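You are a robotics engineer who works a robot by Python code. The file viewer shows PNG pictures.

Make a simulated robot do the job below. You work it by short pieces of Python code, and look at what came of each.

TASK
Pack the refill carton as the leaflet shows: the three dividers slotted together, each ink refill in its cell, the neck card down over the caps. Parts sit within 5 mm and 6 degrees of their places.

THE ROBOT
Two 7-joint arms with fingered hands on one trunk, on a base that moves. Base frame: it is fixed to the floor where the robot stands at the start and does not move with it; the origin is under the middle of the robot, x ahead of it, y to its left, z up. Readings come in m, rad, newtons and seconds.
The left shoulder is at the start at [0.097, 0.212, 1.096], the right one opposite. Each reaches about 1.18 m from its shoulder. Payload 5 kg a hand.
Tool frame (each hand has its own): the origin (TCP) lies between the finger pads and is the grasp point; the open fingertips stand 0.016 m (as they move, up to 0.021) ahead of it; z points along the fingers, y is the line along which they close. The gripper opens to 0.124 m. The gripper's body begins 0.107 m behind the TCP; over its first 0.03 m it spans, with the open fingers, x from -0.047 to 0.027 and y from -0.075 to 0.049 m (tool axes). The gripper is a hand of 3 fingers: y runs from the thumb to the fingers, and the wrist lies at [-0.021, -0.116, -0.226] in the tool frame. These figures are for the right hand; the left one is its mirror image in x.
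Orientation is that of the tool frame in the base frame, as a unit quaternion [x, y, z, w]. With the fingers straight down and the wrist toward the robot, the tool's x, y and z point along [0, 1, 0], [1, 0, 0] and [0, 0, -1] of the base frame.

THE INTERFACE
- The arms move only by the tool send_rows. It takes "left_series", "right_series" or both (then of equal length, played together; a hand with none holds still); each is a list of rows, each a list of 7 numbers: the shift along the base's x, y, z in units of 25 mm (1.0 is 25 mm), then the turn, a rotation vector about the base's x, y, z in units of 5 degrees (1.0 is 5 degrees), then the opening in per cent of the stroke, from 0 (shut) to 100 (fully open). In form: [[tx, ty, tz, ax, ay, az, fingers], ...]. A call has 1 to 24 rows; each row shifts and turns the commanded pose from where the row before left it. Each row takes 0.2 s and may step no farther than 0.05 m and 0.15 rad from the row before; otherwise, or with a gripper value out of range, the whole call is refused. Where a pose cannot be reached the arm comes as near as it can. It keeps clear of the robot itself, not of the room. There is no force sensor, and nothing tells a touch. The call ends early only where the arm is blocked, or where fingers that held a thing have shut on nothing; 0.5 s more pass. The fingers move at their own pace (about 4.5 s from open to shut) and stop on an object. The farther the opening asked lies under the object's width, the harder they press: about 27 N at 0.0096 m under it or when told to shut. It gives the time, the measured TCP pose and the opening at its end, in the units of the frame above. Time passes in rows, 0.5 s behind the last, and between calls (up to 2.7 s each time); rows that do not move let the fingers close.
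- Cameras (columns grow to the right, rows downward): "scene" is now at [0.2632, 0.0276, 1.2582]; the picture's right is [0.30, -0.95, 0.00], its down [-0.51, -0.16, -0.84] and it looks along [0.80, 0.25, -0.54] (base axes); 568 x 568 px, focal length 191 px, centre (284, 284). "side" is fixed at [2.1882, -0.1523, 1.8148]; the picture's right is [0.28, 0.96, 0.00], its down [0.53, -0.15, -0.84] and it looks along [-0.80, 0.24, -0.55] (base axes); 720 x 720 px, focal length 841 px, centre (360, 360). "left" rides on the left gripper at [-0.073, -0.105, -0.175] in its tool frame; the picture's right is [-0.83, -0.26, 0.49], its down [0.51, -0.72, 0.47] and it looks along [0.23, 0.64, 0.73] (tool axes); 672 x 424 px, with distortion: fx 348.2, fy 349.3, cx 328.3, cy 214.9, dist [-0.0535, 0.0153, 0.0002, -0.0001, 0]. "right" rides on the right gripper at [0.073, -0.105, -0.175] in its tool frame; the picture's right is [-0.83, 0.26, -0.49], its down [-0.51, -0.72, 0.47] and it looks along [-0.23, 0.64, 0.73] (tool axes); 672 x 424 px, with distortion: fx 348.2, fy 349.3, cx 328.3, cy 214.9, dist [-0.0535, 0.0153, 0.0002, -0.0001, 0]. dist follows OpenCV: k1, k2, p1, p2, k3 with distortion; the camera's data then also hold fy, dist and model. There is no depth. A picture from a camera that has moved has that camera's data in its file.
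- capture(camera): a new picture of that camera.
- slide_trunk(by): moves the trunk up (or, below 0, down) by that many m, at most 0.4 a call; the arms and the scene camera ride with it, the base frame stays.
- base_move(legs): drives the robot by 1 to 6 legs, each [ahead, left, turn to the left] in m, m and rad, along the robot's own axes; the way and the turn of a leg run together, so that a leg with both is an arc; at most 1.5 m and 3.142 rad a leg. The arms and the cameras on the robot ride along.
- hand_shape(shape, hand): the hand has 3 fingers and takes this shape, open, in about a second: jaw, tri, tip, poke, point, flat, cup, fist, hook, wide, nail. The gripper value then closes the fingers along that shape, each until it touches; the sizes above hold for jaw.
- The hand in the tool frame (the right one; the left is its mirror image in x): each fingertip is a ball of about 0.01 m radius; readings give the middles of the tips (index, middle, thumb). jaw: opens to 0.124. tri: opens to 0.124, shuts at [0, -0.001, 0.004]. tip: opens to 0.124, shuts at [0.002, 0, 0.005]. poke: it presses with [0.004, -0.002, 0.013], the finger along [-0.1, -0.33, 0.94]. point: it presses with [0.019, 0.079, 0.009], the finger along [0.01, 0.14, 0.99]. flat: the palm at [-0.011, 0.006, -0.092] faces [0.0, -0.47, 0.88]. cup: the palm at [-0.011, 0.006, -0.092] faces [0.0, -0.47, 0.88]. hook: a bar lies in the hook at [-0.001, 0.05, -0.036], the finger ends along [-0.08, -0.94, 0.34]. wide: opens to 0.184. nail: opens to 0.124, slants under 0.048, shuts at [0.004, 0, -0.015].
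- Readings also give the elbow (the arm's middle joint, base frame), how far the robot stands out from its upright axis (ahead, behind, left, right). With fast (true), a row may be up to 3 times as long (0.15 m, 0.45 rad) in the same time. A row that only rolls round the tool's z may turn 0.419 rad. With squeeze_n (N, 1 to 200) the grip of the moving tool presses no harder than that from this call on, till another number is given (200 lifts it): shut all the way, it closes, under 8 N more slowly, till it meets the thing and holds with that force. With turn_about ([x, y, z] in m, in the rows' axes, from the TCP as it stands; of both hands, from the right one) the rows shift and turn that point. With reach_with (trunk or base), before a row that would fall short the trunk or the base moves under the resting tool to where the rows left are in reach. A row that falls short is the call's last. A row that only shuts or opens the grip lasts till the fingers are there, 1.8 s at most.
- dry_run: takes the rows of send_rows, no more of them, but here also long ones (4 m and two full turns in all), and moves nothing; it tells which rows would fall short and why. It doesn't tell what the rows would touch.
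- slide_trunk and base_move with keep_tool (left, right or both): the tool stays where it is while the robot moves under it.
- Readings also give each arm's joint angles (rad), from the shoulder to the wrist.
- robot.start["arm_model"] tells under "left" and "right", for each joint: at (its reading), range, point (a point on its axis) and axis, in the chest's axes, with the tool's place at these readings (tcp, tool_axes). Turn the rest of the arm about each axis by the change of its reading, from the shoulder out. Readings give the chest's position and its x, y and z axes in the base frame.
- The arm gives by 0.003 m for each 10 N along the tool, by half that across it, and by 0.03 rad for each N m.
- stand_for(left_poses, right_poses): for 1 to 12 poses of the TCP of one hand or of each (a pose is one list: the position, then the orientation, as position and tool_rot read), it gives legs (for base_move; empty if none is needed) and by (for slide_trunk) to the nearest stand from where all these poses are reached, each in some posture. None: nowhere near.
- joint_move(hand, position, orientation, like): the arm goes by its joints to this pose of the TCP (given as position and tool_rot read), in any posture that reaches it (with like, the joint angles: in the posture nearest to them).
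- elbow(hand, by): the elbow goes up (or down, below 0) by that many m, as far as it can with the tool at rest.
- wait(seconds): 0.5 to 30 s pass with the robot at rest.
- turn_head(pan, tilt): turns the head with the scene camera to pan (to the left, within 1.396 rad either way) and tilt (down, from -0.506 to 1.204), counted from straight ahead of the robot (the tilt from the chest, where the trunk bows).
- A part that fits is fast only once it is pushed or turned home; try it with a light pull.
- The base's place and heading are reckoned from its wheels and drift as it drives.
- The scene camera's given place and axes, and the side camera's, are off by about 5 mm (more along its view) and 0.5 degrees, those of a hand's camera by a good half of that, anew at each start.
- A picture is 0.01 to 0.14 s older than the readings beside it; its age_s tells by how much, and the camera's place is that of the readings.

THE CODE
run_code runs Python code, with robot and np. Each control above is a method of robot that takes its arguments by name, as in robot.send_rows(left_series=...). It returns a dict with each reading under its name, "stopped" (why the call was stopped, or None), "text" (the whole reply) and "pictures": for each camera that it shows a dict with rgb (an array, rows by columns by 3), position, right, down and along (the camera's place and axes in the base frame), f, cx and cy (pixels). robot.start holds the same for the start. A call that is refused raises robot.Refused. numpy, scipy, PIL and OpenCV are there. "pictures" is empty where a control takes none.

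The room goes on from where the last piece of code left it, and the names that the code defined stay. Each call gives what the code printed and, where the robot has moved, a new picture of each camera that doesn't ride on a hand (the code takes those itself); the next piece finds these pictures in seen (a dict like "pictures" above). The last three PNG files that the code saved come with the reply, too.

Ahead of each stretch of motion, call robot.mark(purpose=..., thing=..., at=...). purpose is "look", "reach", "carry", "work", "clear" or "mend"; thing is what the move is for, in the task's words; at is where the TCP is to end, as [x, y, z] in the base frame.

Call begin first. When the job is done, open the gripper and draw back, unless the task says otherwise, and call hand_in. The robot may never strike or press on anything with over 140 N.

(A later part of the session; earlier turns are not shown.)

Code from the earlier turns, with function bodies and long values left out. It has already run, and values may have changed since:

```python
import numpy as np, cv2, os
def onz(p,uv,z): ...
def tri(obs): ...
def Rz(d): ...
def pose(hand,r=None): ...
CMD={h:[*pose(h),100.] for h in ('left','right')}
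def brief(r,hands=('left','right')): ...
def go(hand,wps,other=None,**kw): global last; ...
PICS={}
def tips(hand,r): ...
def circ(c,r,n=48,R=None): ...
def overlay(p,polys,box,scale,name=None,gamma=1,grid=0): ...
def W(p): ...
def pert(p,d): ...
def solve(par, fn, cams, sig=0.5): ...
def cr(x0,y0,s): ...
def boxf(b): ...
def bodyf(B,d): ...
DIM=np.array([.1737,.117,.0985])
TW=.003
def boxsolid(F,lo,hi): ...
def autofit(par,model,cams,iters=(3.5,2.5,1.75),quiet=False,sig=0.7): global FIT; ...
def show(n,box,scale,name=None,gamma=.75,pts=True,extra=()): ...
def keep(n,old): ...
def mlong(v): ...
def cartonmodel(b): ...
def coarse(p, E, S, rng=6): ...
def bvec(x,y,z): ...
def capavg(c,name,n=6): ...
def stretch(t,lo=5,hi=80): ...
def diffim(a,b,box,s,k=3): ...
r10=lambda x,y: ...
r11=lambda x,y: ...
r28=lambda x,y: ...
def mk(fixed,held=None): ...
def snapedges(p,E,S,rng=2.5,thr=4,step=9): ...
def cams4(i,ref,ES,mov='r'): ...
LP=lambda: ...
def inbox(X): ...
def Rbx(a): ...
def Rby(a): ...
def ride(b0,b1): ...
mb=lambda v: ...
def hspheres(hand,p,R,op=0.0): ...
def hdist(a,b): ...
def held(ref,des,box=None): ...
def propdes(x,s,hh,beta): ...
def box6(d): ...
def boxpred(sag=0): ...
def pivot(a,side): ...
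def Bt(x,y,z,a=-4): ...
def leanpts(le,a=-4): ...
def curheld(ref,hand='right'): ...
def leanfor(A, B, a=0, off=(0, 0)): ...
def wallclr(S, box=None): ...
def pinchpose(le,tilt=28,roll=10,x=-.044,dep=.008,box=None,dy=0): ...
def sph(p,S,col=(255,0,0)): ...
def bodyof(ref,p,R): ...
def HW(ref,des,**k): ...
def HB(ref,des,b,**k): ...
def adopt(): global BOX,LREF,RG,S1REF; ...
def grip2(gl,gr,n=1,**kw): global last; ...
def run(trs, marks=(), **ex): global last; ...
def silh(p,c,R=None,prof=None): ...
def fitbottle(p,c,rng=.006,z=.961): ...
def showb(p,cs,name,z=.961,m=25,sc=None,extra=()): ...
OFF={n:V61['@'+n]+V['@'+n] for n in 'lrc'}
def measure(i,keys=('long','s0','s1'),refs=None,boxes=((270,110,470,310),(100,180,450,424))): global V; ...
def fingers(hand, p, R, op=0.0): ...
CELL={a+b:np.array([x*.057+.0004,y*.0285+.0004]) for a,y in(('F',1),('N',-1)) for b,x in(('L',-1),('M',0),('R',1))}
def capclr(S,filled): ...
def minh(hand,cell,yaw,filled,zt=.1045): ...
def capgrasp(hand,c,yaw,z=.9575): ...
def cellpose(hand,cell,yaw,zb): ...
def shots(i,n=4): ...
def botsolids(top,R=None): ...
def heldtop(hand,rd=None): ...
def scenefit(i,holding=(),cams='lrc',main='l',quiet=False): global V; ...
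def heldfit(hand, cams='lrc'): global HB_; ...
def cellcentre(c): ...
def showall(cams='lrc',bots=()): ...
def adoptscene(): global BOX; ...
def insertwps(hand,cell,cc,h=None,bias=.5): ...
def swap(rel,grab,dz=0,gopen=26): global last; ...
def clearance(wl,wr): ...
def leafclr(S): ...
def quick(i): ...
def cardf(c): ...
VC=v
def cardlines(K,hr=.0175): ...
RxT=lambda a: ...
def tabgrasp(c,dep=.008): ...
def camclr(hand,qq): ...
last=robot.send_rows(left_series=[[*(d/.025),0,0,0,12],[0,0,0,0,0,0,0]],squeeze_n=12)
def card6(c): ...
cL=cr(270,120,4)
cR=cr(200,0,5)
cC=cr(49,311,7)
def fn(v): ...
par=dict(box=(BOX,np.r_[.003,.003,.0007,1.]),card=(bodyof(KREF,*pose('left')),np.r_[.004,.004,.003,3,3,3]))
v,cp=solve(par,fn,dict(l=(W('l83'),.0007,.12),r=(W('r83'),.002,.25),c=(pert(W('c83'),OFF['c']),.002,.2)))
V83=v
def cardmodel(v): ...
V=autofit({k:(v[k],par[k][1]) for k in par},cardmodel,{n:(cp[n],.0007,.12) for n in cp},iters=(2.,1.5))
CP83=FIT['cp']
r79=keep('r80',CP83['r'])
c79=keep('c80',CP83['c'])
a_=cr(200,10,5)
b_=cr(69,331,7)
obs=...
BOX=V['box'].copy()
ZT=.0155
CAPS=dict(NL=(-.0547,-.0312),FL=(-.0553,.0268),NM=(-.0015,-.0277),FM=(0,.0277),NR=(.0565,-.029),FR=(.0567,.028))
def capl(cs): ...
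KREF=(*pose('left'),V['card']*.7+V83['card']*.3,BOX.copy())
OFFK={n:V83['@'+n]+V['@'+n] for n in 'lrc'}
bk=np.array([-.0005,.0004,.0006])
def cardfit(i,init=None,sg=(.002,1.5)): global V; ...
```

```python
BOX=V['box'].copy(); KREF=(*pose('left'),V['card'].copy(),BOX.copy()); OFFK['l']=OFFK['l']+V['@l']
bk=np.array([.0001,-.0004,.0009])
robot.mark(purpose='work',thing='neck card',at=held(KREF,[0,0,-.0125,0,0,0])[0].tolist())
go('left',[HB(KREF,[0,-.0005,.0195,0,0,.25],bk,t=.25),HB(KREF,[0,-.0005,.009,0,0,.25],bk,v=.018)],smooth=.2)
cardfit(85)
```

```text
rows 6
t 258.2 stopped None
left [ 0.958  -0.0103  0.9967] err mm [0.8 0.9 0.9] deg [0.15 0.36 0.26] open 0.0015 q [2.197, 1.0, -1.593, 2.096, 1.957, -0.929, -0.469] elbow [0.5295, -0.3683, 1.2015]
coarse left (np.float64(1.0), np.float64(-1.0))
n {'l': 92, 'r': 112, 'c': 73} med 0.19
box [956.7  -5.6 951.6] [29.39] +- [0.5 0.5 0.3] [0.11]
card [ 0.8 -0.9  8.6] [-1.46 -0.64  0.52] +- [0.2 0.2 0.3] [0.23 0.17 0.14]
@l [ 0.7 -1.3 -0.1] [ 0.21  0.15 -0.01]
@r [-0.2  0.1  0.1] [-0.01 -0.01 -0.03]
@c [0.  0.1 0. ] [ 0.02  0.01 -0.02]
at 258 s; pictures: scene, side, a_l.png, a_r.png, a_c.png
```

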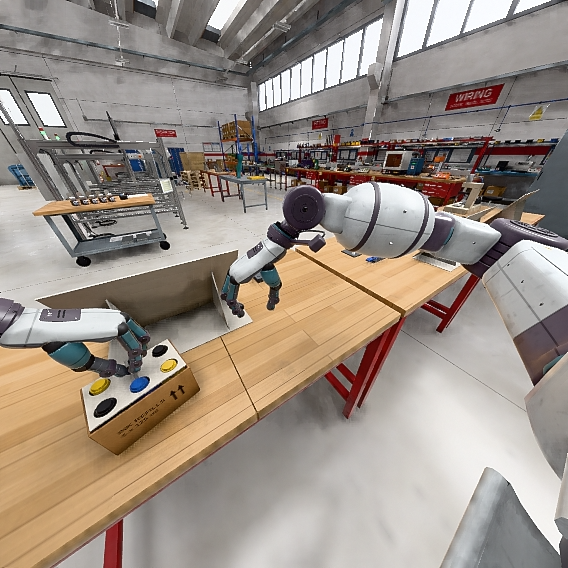

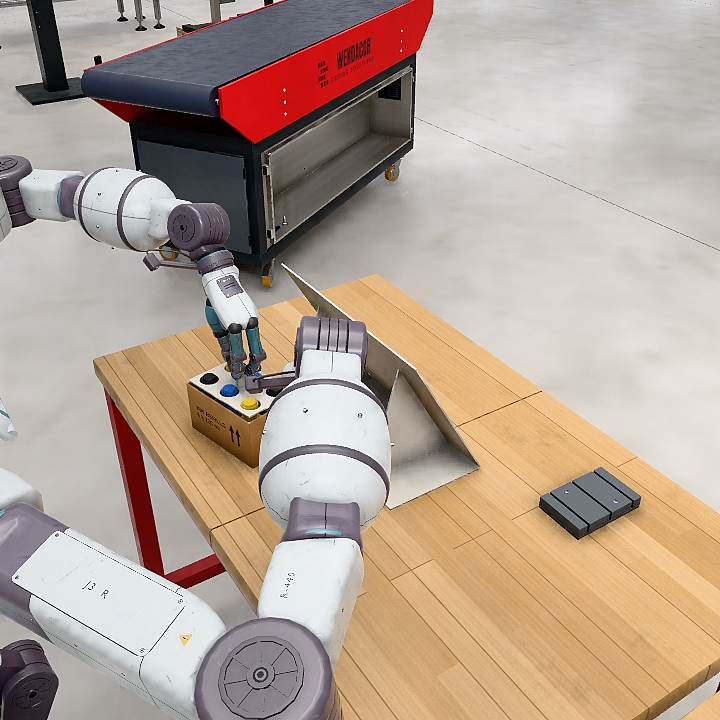

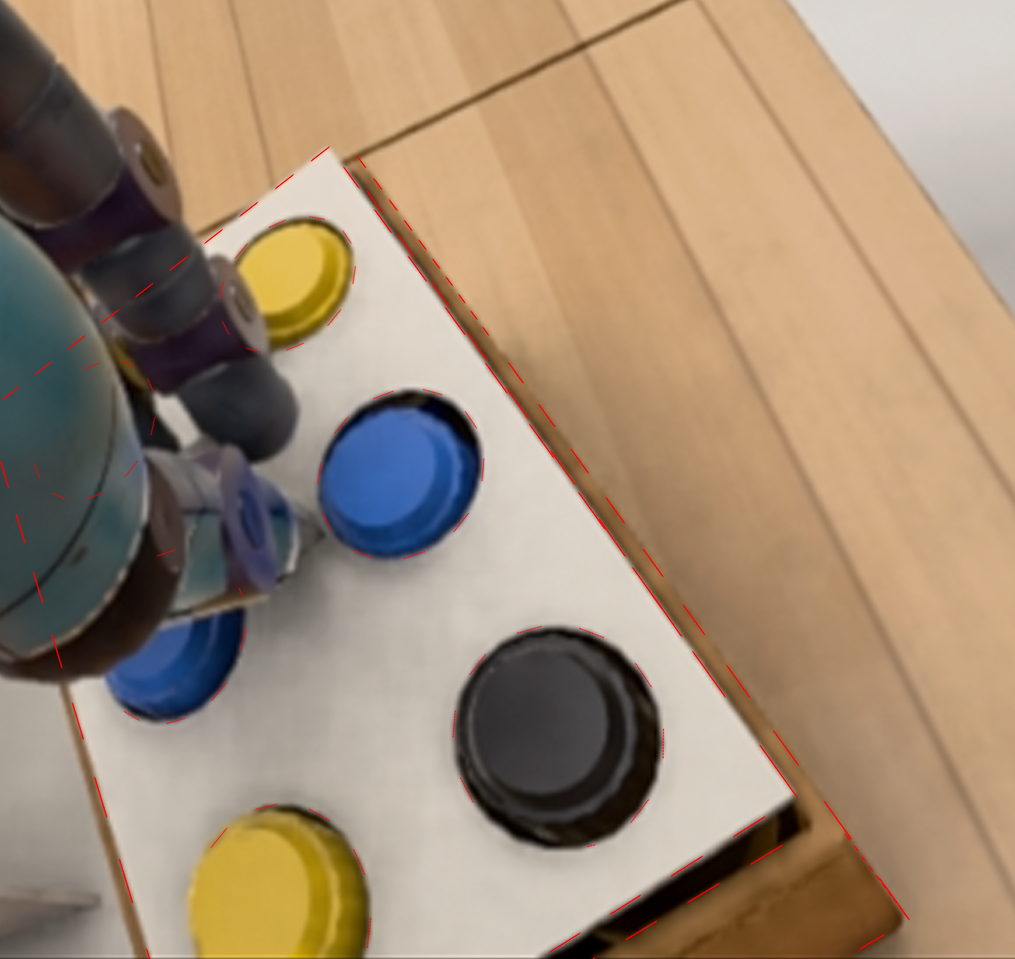

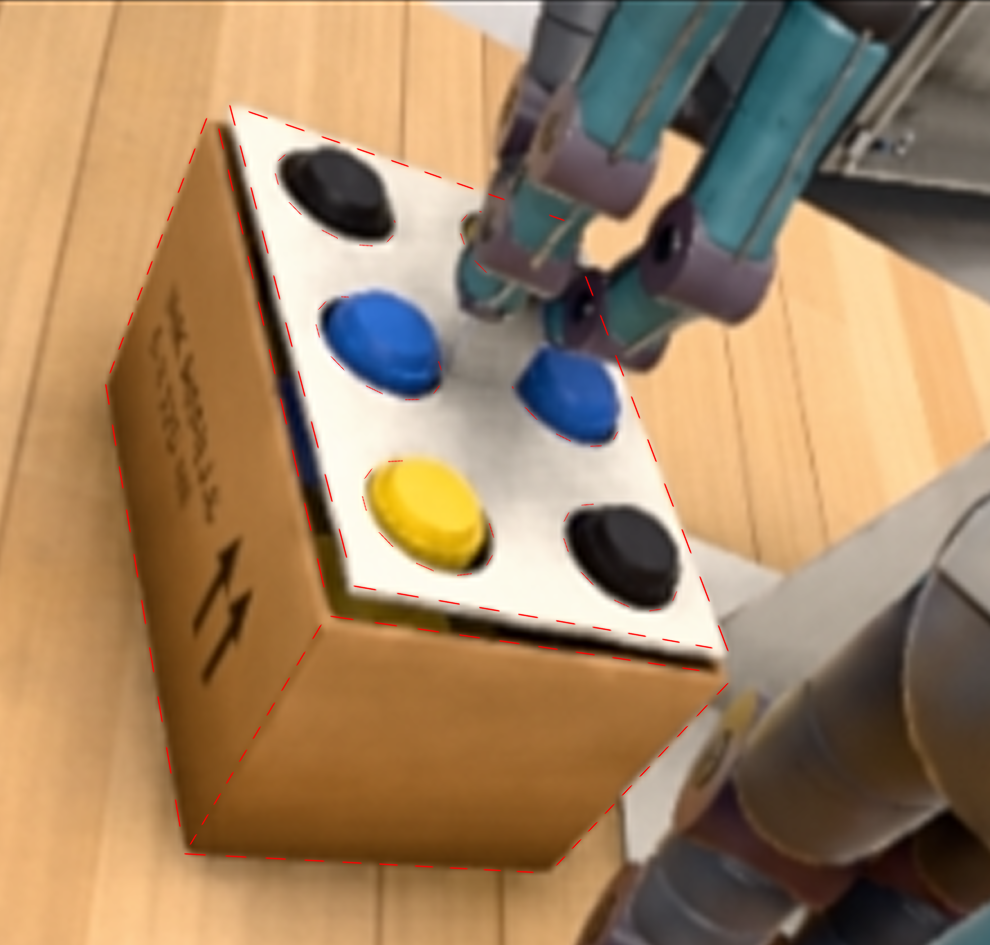

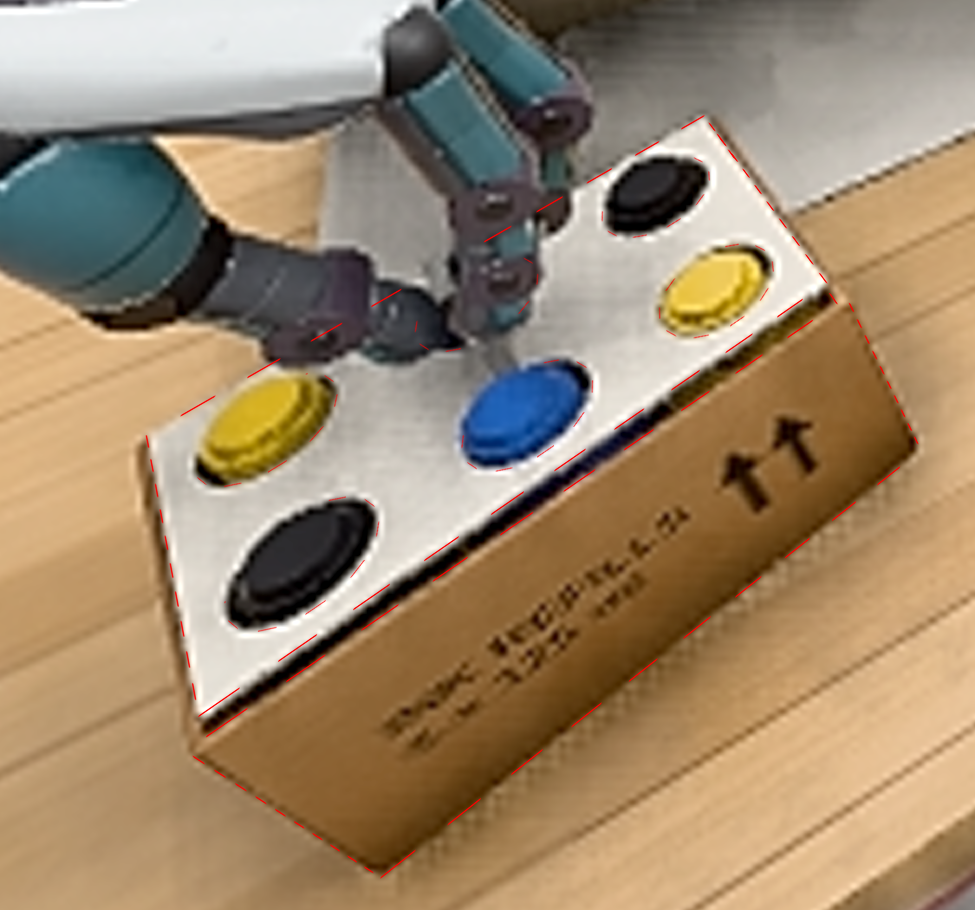

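```python
BOX=V['box'].copy(); KREF=(*pose('left'),V['card'].copy(),BOX.copy())
bk=np.array([.0005,.0003,.0009])
go('left',[HB(KREF,[.0008,-.0008,.0042,-2.4,-1.4,.1],bk,t=.45),HB(KREF,[-.0008,.0008,.0037,-2.4,-1.4,0],bk,t=.35),HB(KREF,[-.0008,.0008,-.002,-1.2,-.6,0],bk,t=.5),HB(KREF,[0,0,-.009,0,0,0],bk,t=.5)],smooth=.2)
cardfit(86)
```

```text
rows 10
t 260.6 stopped None
left [ 0.9569 -0.0103  0.982 ] err mm [-0.2  0.5  3.9] deg [-0.2   0.02  0.14] open 0.0014 q [2.178, 0.998, -1.602, 2.107, 1.909, -0.916, -0.469] elbow [0.5285, -0.3646, 1.1944]
coarse left (np.float64(1.5), np.float64(-1.5))
n {'l': 89, 'r': 94, 'c': 63} med 0.19
box [957.   -5.5 951.8] [29.45] +- [0.5 0.5 0.3] [0.11]
card [ 0.4  0.2 -7.4] [-2.16  0.63  0.62] +- [0.2 0.1 0.3] [0.27 0.2  0.14]
@l [ 0.1 -0.4  0.4] [ 0.14 -0.04  0.02]
@r [-0.2 -0.  -0.2] [-0.   -0.04 -0.  ]
@c [ 0.1  0.1 -0.1] [ 0.01 -0.02 -0.03]
at 261 s; pictures: scene, side, a_l.png, a_r.png, a_c.png
```

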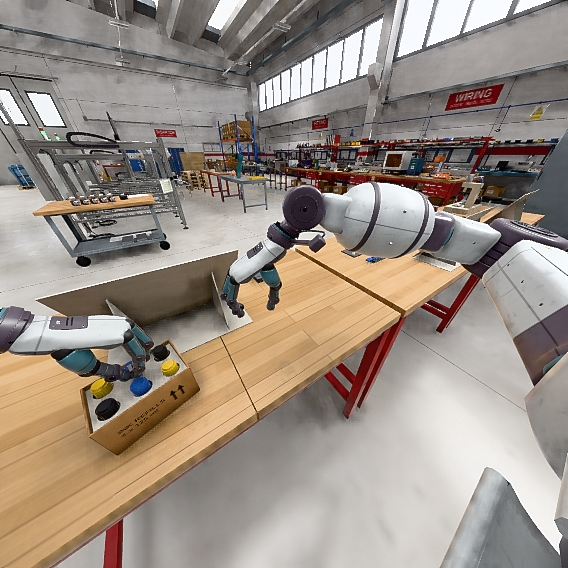

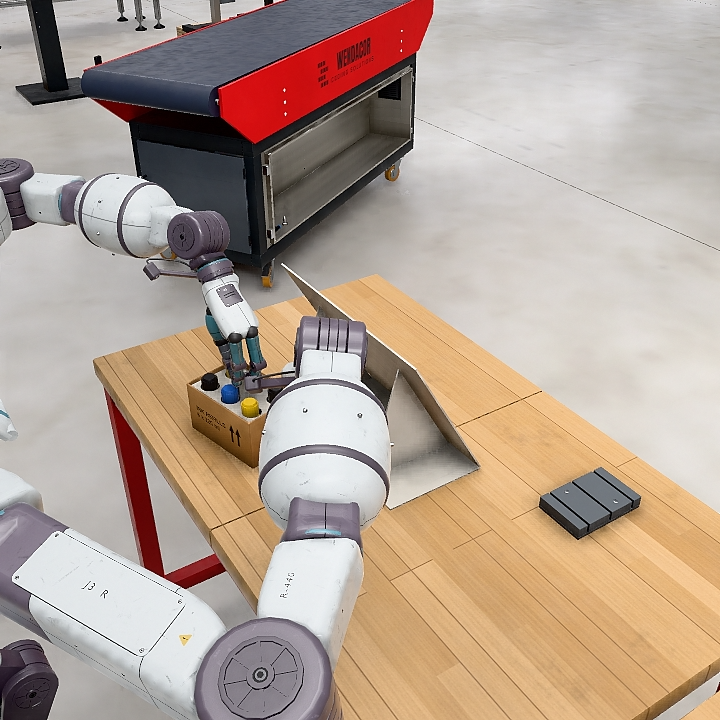

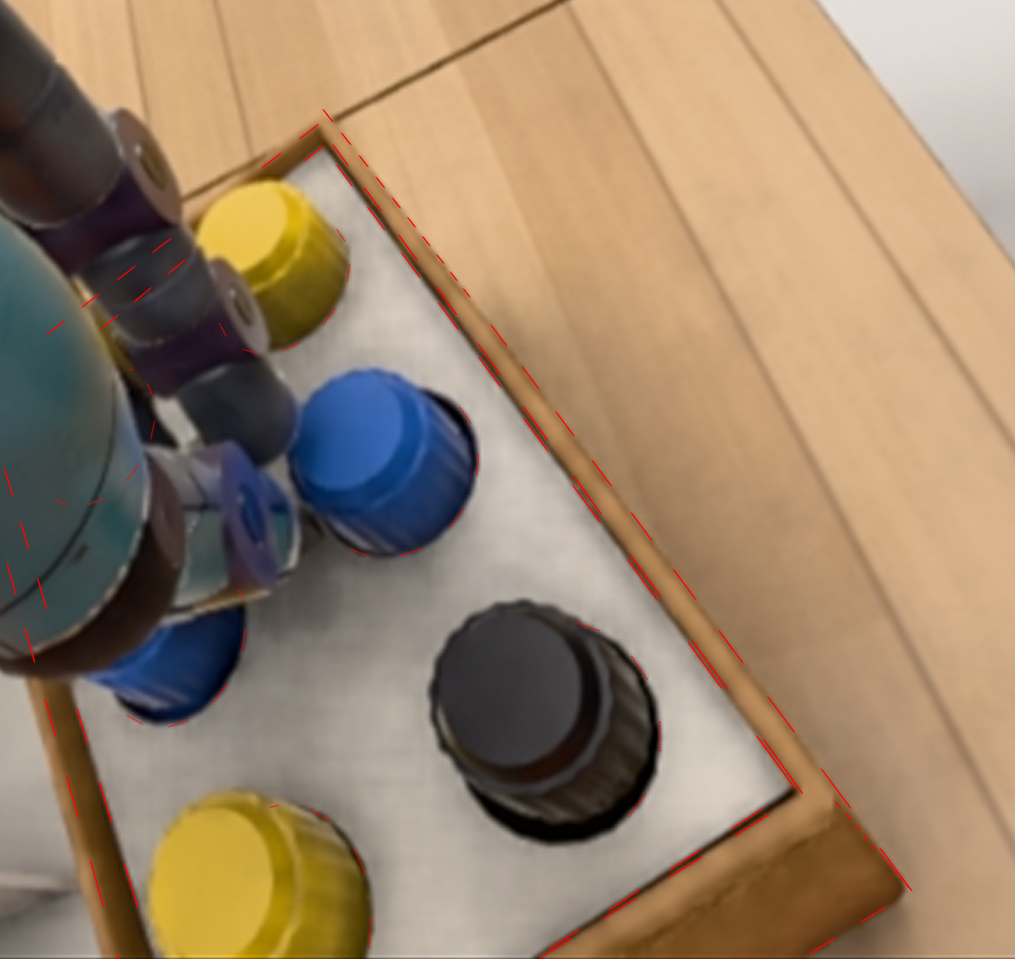

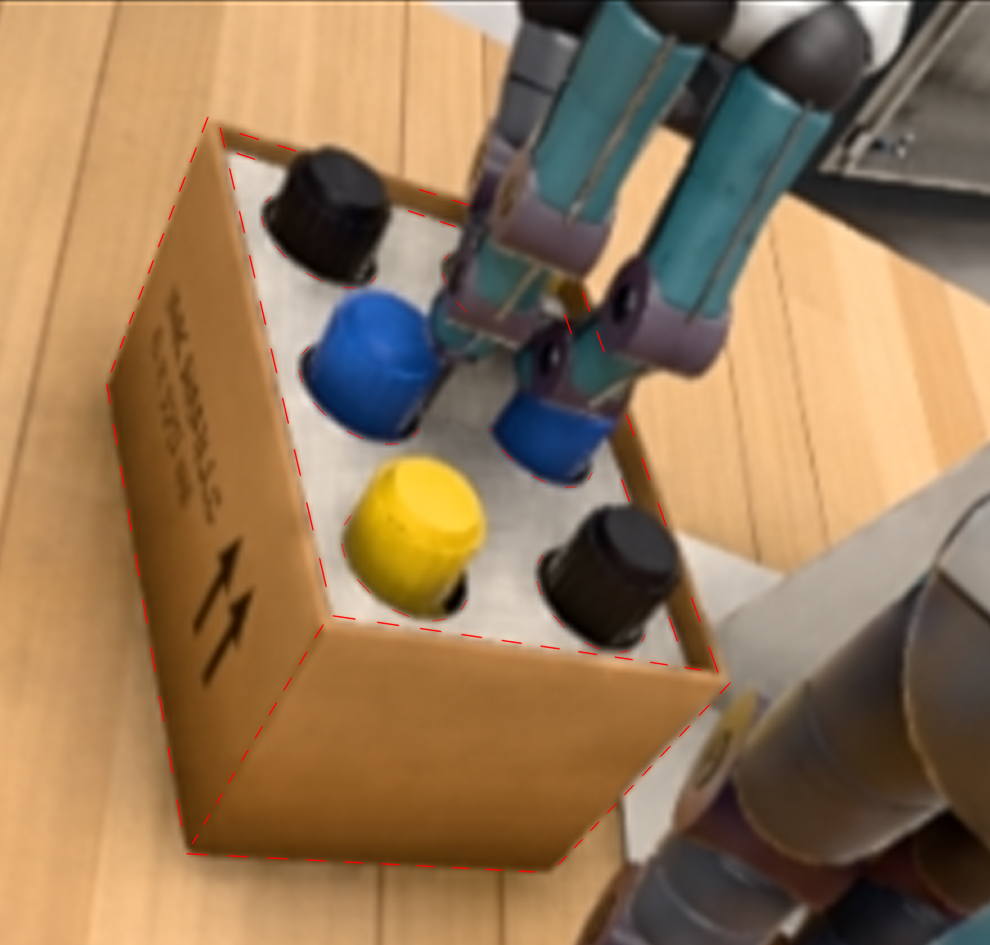

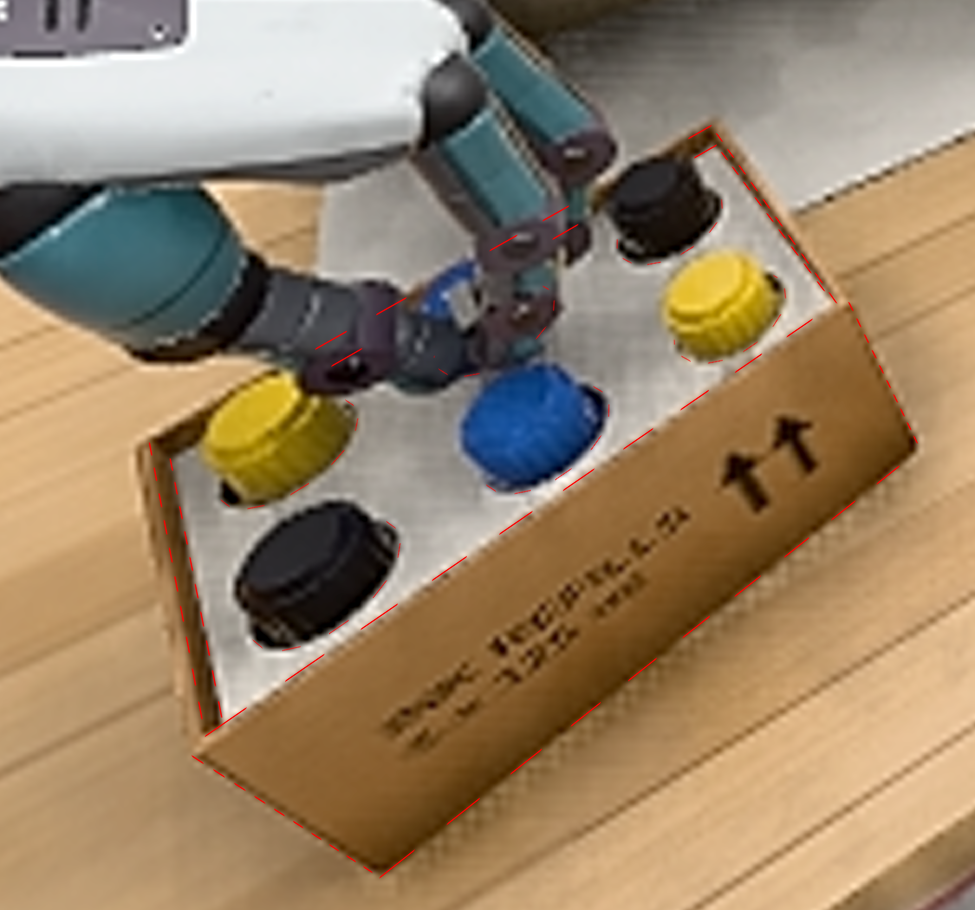

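```python
BOX=V['box'].copy(); dc=FIT['cp']['l']['position']-W('l86')['position']; print(dc)
T=np.array([inbox(t) for t in tips('left',last)]); print((T*1000).round(1))
for t in T:
    print({c:(round(np.linalg.norm(t[:2]-CAPS[c])*1000,1),round((np.hypot(max(np.linalg.norm(t[:2]-CAPS[c])-.0143,0),t[2]-.0155)-.0092)*1000,1)) for c in('NM','FM')})
S=hspheres('left',*pose('left'),.002); S[:,3]-=.002; X=(S[:,:3]-BOX[:3])@Rz(BOX[3])
for c in CAPS:
    d=np.hypot(np.maximum(np.linalg.norm(X[:,:2]-CAPS[c],axis=1)-.0143,0),np.maximum(X[:,2]-.0155,0))-S[:,3]; print(c,round(d.min()*1000,1),d.argmin())
print('tab top',inbox(bodyf(boxf(BOX),V['card'])(0,0,.0414)),'card by grip',bodyof(KREF,*pose('left')))
overlay(PICS['r86'],[],(255,50,355,120),11,'a_r.png',.7); overlay(PICS['s86'],[],(185,350,275,430),11,'a_s.png',.7)
```

```text
[0.001  0.0006 0.0007]
[[  5.2 -13.9  27.2]
 [ 10.6   8.9  27.1]
 [-11.9  -3.4  26.4]]
{'NM': (np.float64(15.3), np.float64(2.5)), 'FM': (np.float64(41.9), np.float64(20.8))}
{'NM': (np.float64(38.5), np.float64(17.7)), 'FM': (np.float64(21.6), np.float64(4.5))}
{'NM': (np.float64(26.5), np.float64(7.1)), 'FM': (np.float64(33.2), np.float64(12.7))}
NL 24.4 27
FL 23.7 27
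NM 1.6 0
FM 3.2 12
NR 29.1 0
FR 23.6 14
tab top [0.0008 0.0018 0.034 ] card by grip [-0.0009  0.0006 -0.0061 -0.1643  0.1203  0.0809]
at 261 s; pictures: a_r.png, a_s.png
```

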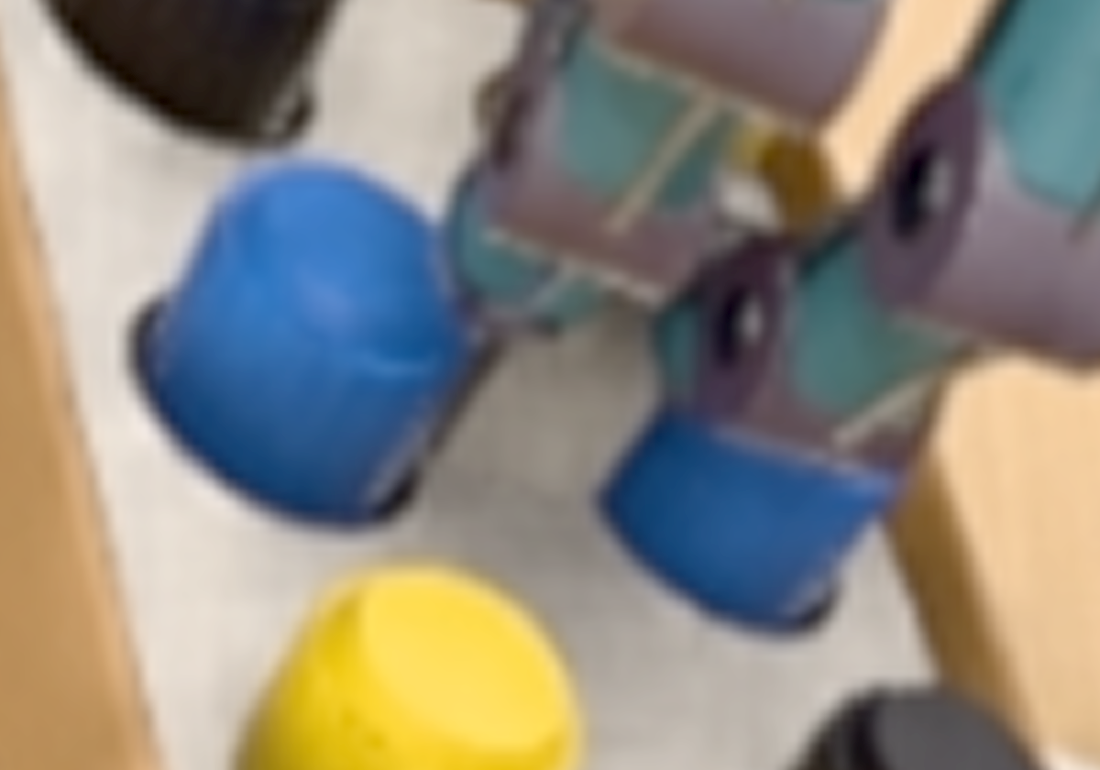

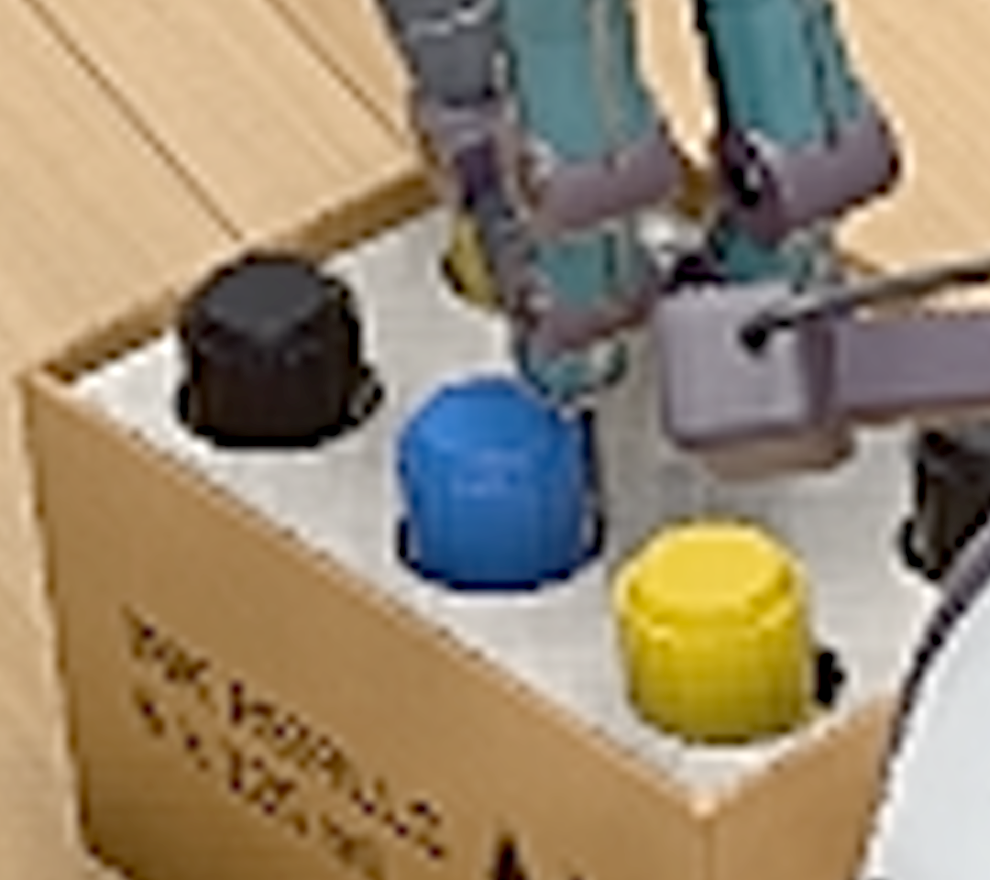

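```python
cardfit(87)
print(V['card'], V['box'])
```

```text
coarse left (np.float64(1.0), np.float64(-3.0))
n {'l': 89, 'r': 92, 'c': 62} med 0.17
box [957.2  -5.5 951.8] [29.52] +- [0.5 0.5 0.3] [0.11]
card [-0.2  0.4 -7.6] [-2.02  0.44  0.46] +- [0.2 0.1 0.3] [0.27 0.21 0.14]
@l [ 0.1 -0.5  1.3] [ 0.15 -0.06 -0.03]
@r [-0.2 -0.  -0.2] [ 0.01 -0.05  0.  ]
@c [ 0.1  0.1 -0.1] [ 0.01 -0.03 -0.03]
[-0.0002  0.0004 -0.0076 -2.0192  0.4412  0.4572] [ 0.9572 -0.0055  0.9518 29.5171]
at 261 s; pictures: a_l.png, a_r.png, a_c.png
```

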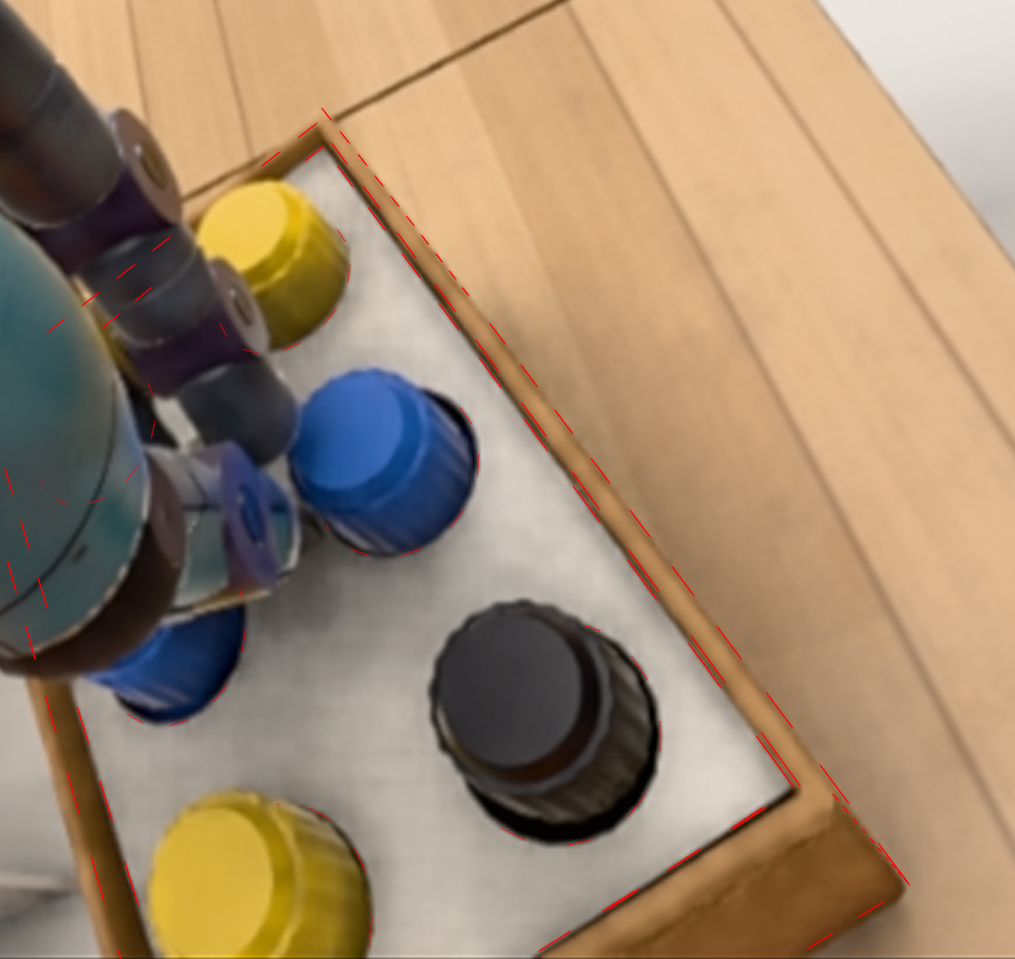

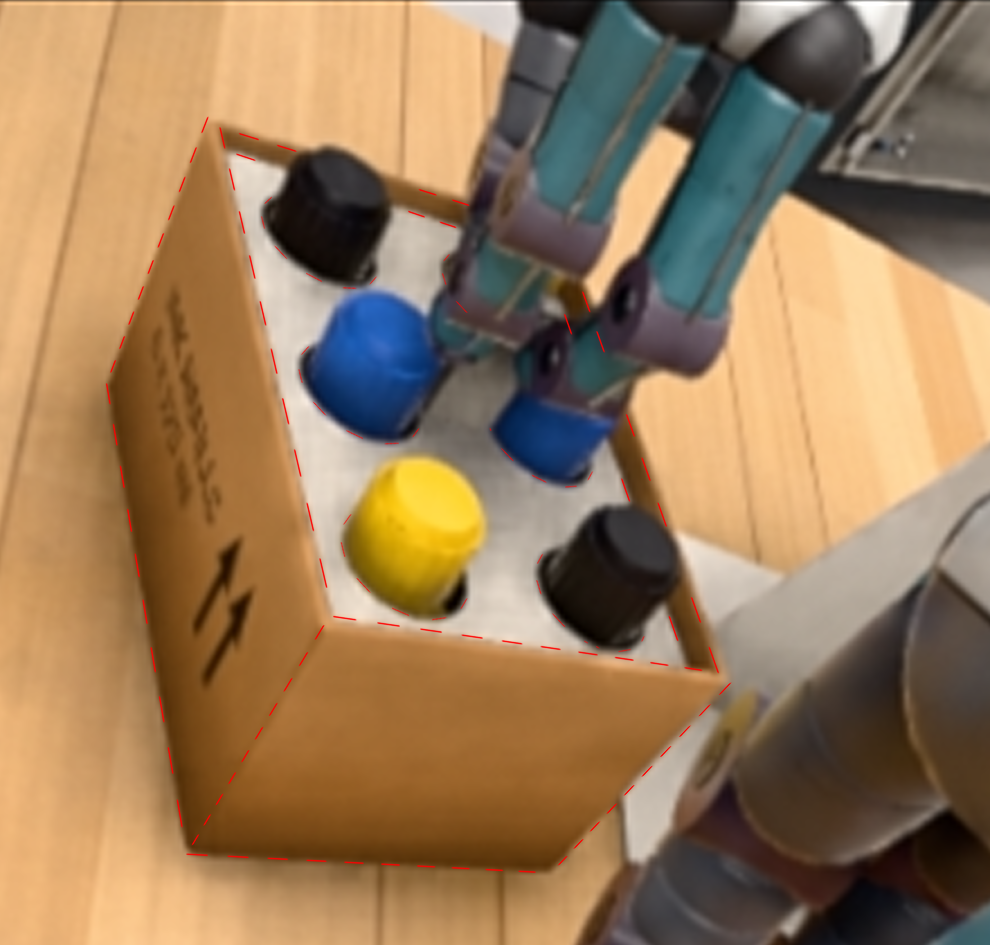

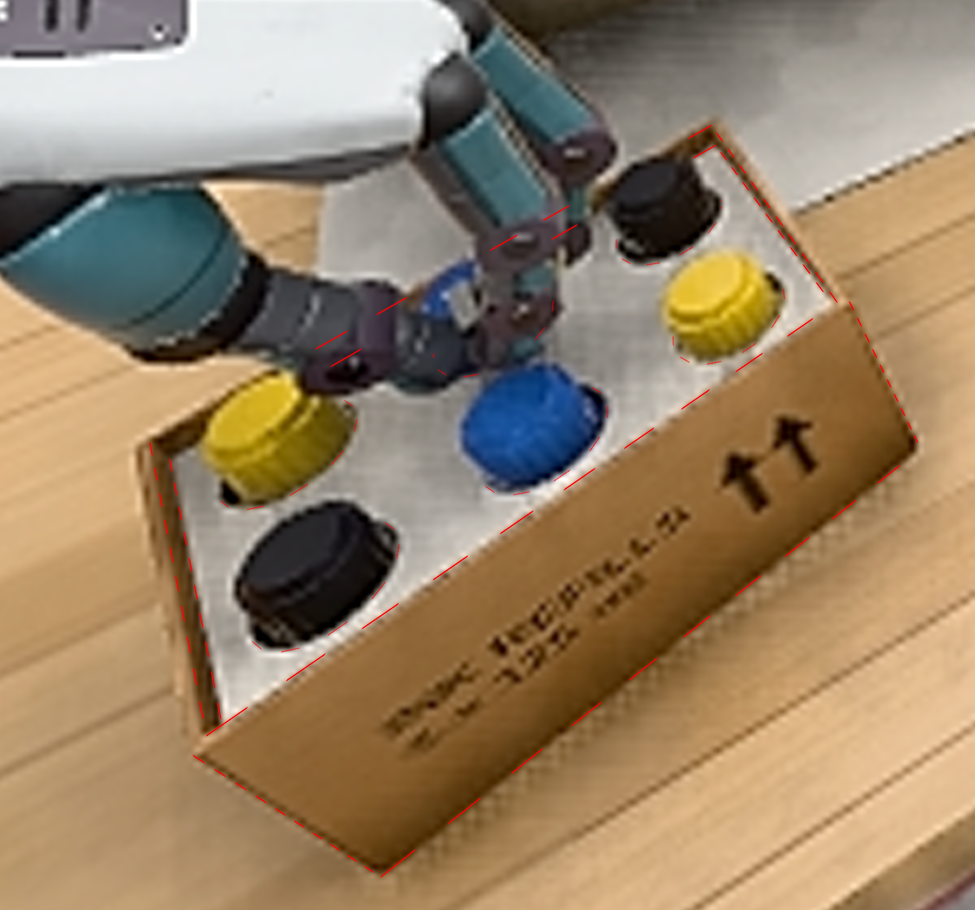

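```python
p,R=pose('left')
tgt=CMD['left'][0]+np.array([0,0,.0045])
robot.mark(purpose='clear',thing='neck card',at=[float(x) for x in tgt])
last=robot.send_rows(left_series=[[0,0,.0025/.025,0,0,0,12],[0,0,.002/.025,0,0,0,12],[0,0,0,0,0,0,12]])
CMD['left'][0]=tgt; CMD['left'][2]=12
brief(last,['left']); print(last['left_fingertips'], last['stopped'])
cardfit(88,init=[0,0,-.011,0,0,0],sg=(.003,2))
```

```text
t 261.8 stopped None
left [ 0.9561 -0.012   0.984 ] err mm [-1.  -1.2  1.4] deg [-0.2   0.02  0.14] open 0.0131 q [2.182, 1.0, -1.597, 2.11, 1.911, -0.923, -0.466] elbow [0.5258, -0.368, 1.1979]
[[-0.0101, 0.0155, 0.0044], [0.0161, 0.0171, 0.0046], [0.0004, -0.0171, 0.004]] None
coarse left (np.float64(2.0), np.float64(0.5))
n {'l': 82, 'r': 93, 'c': 61} med 0.26
box [956.8  -5.3 952. ] [29.49] +- [0.5 0.5 0.3] [0.11]
card [  0.2  -0.  -11.6] [ 0.09 -0.01 -0.04] +- [0.2 0.2 0.3] [0.32 0.26 0.18]
@l [ 0.3 -0.9 -0.5] [0.18 0.07 0.05]
@r [-0.1 -0.  -0.1] [ 0.02 -0.01 -0.02]
@c [ 0.1  0.2 -0.1] [ 0.03 -0.02 -0.04]
at 262 s; pictures: scene, side, a_l.png, a_r.png, a_c.png
```

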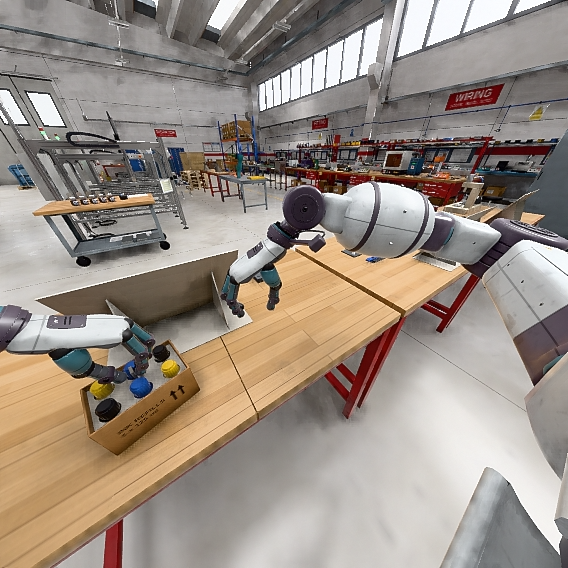

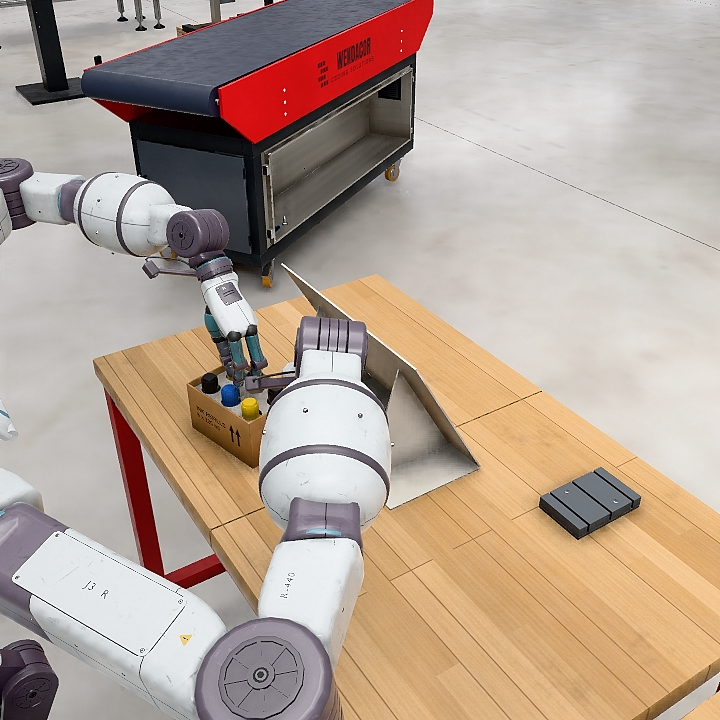

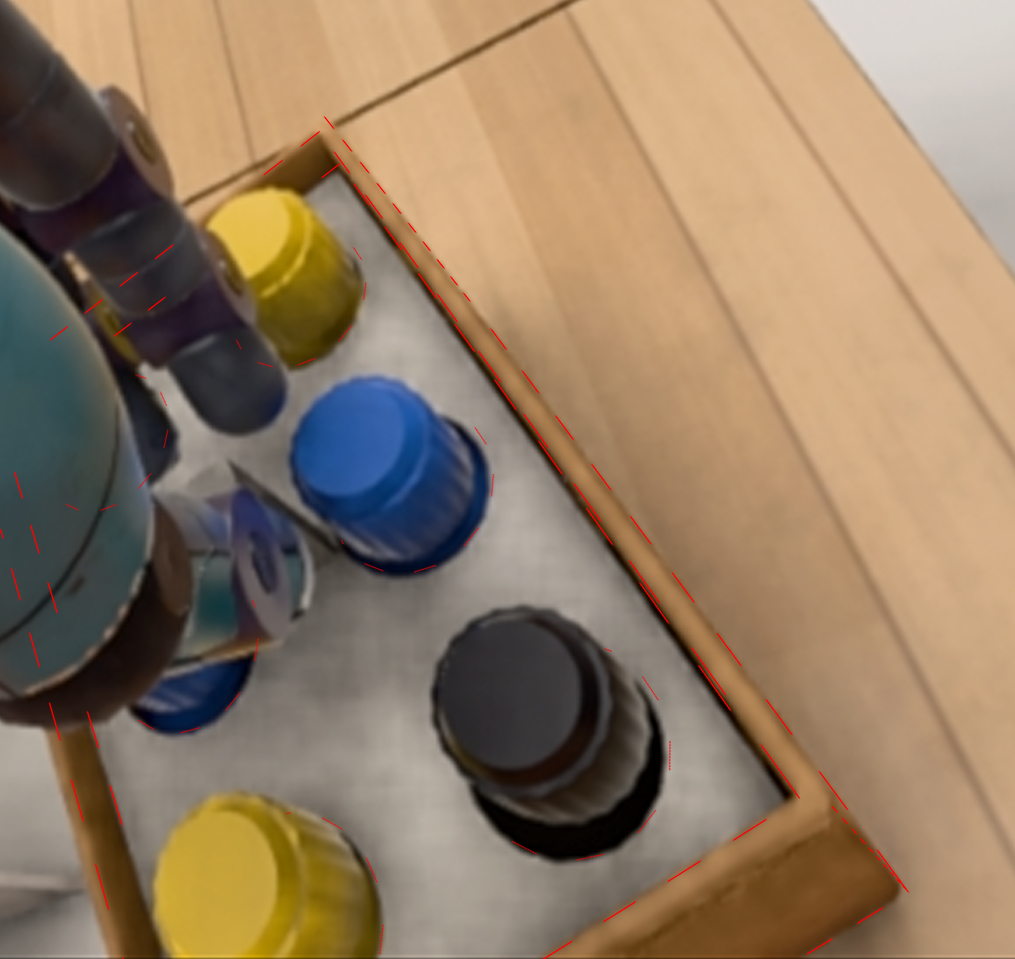

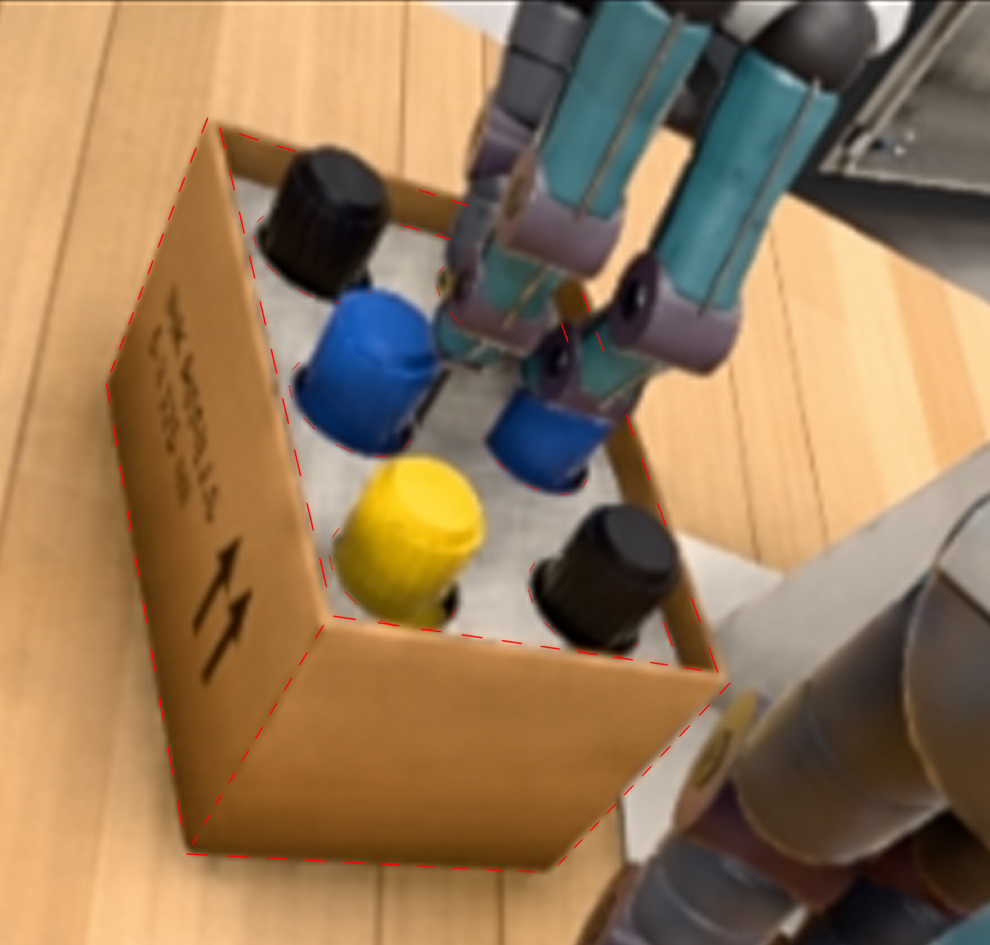

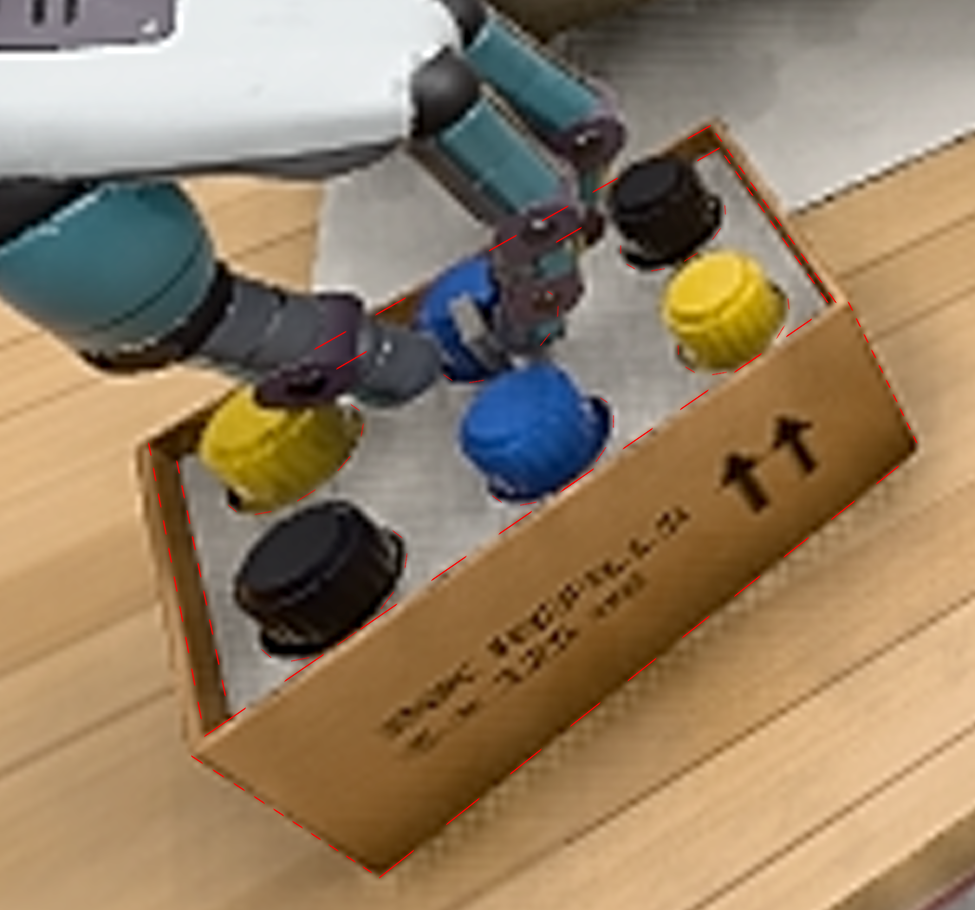

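```python
cardfit(88,init=[0,0.0005,-.0135,0,0,0],sg=(.003,2))
```

```text
coarse left (np.float64(0.5), np.float64(0.5))
n {'l': 81, 'r': 89, 'c': 61} med 0.2
box [956.9  -5.6 951.9] [29.42] +- [0.5 0.5 0.3] [0.11]
card [  0.    1.1 -12.6] [-0.31 -0.01  0.16] +- [0.2 0.1 0.3] [0.33 0.26 0.15]
@l [ 0.3 -0.7  0.3] [0.26 0.1  0.03]
@r [-0.2  0.  -0.2] [ 0.01 -0.04 -0.01]
@c [ 0.1  0.1 -0.1] [ 0.02 -0.02 -0.04]
at 262 s; pictures: a_l.png, a_r.png, a_c.png
```

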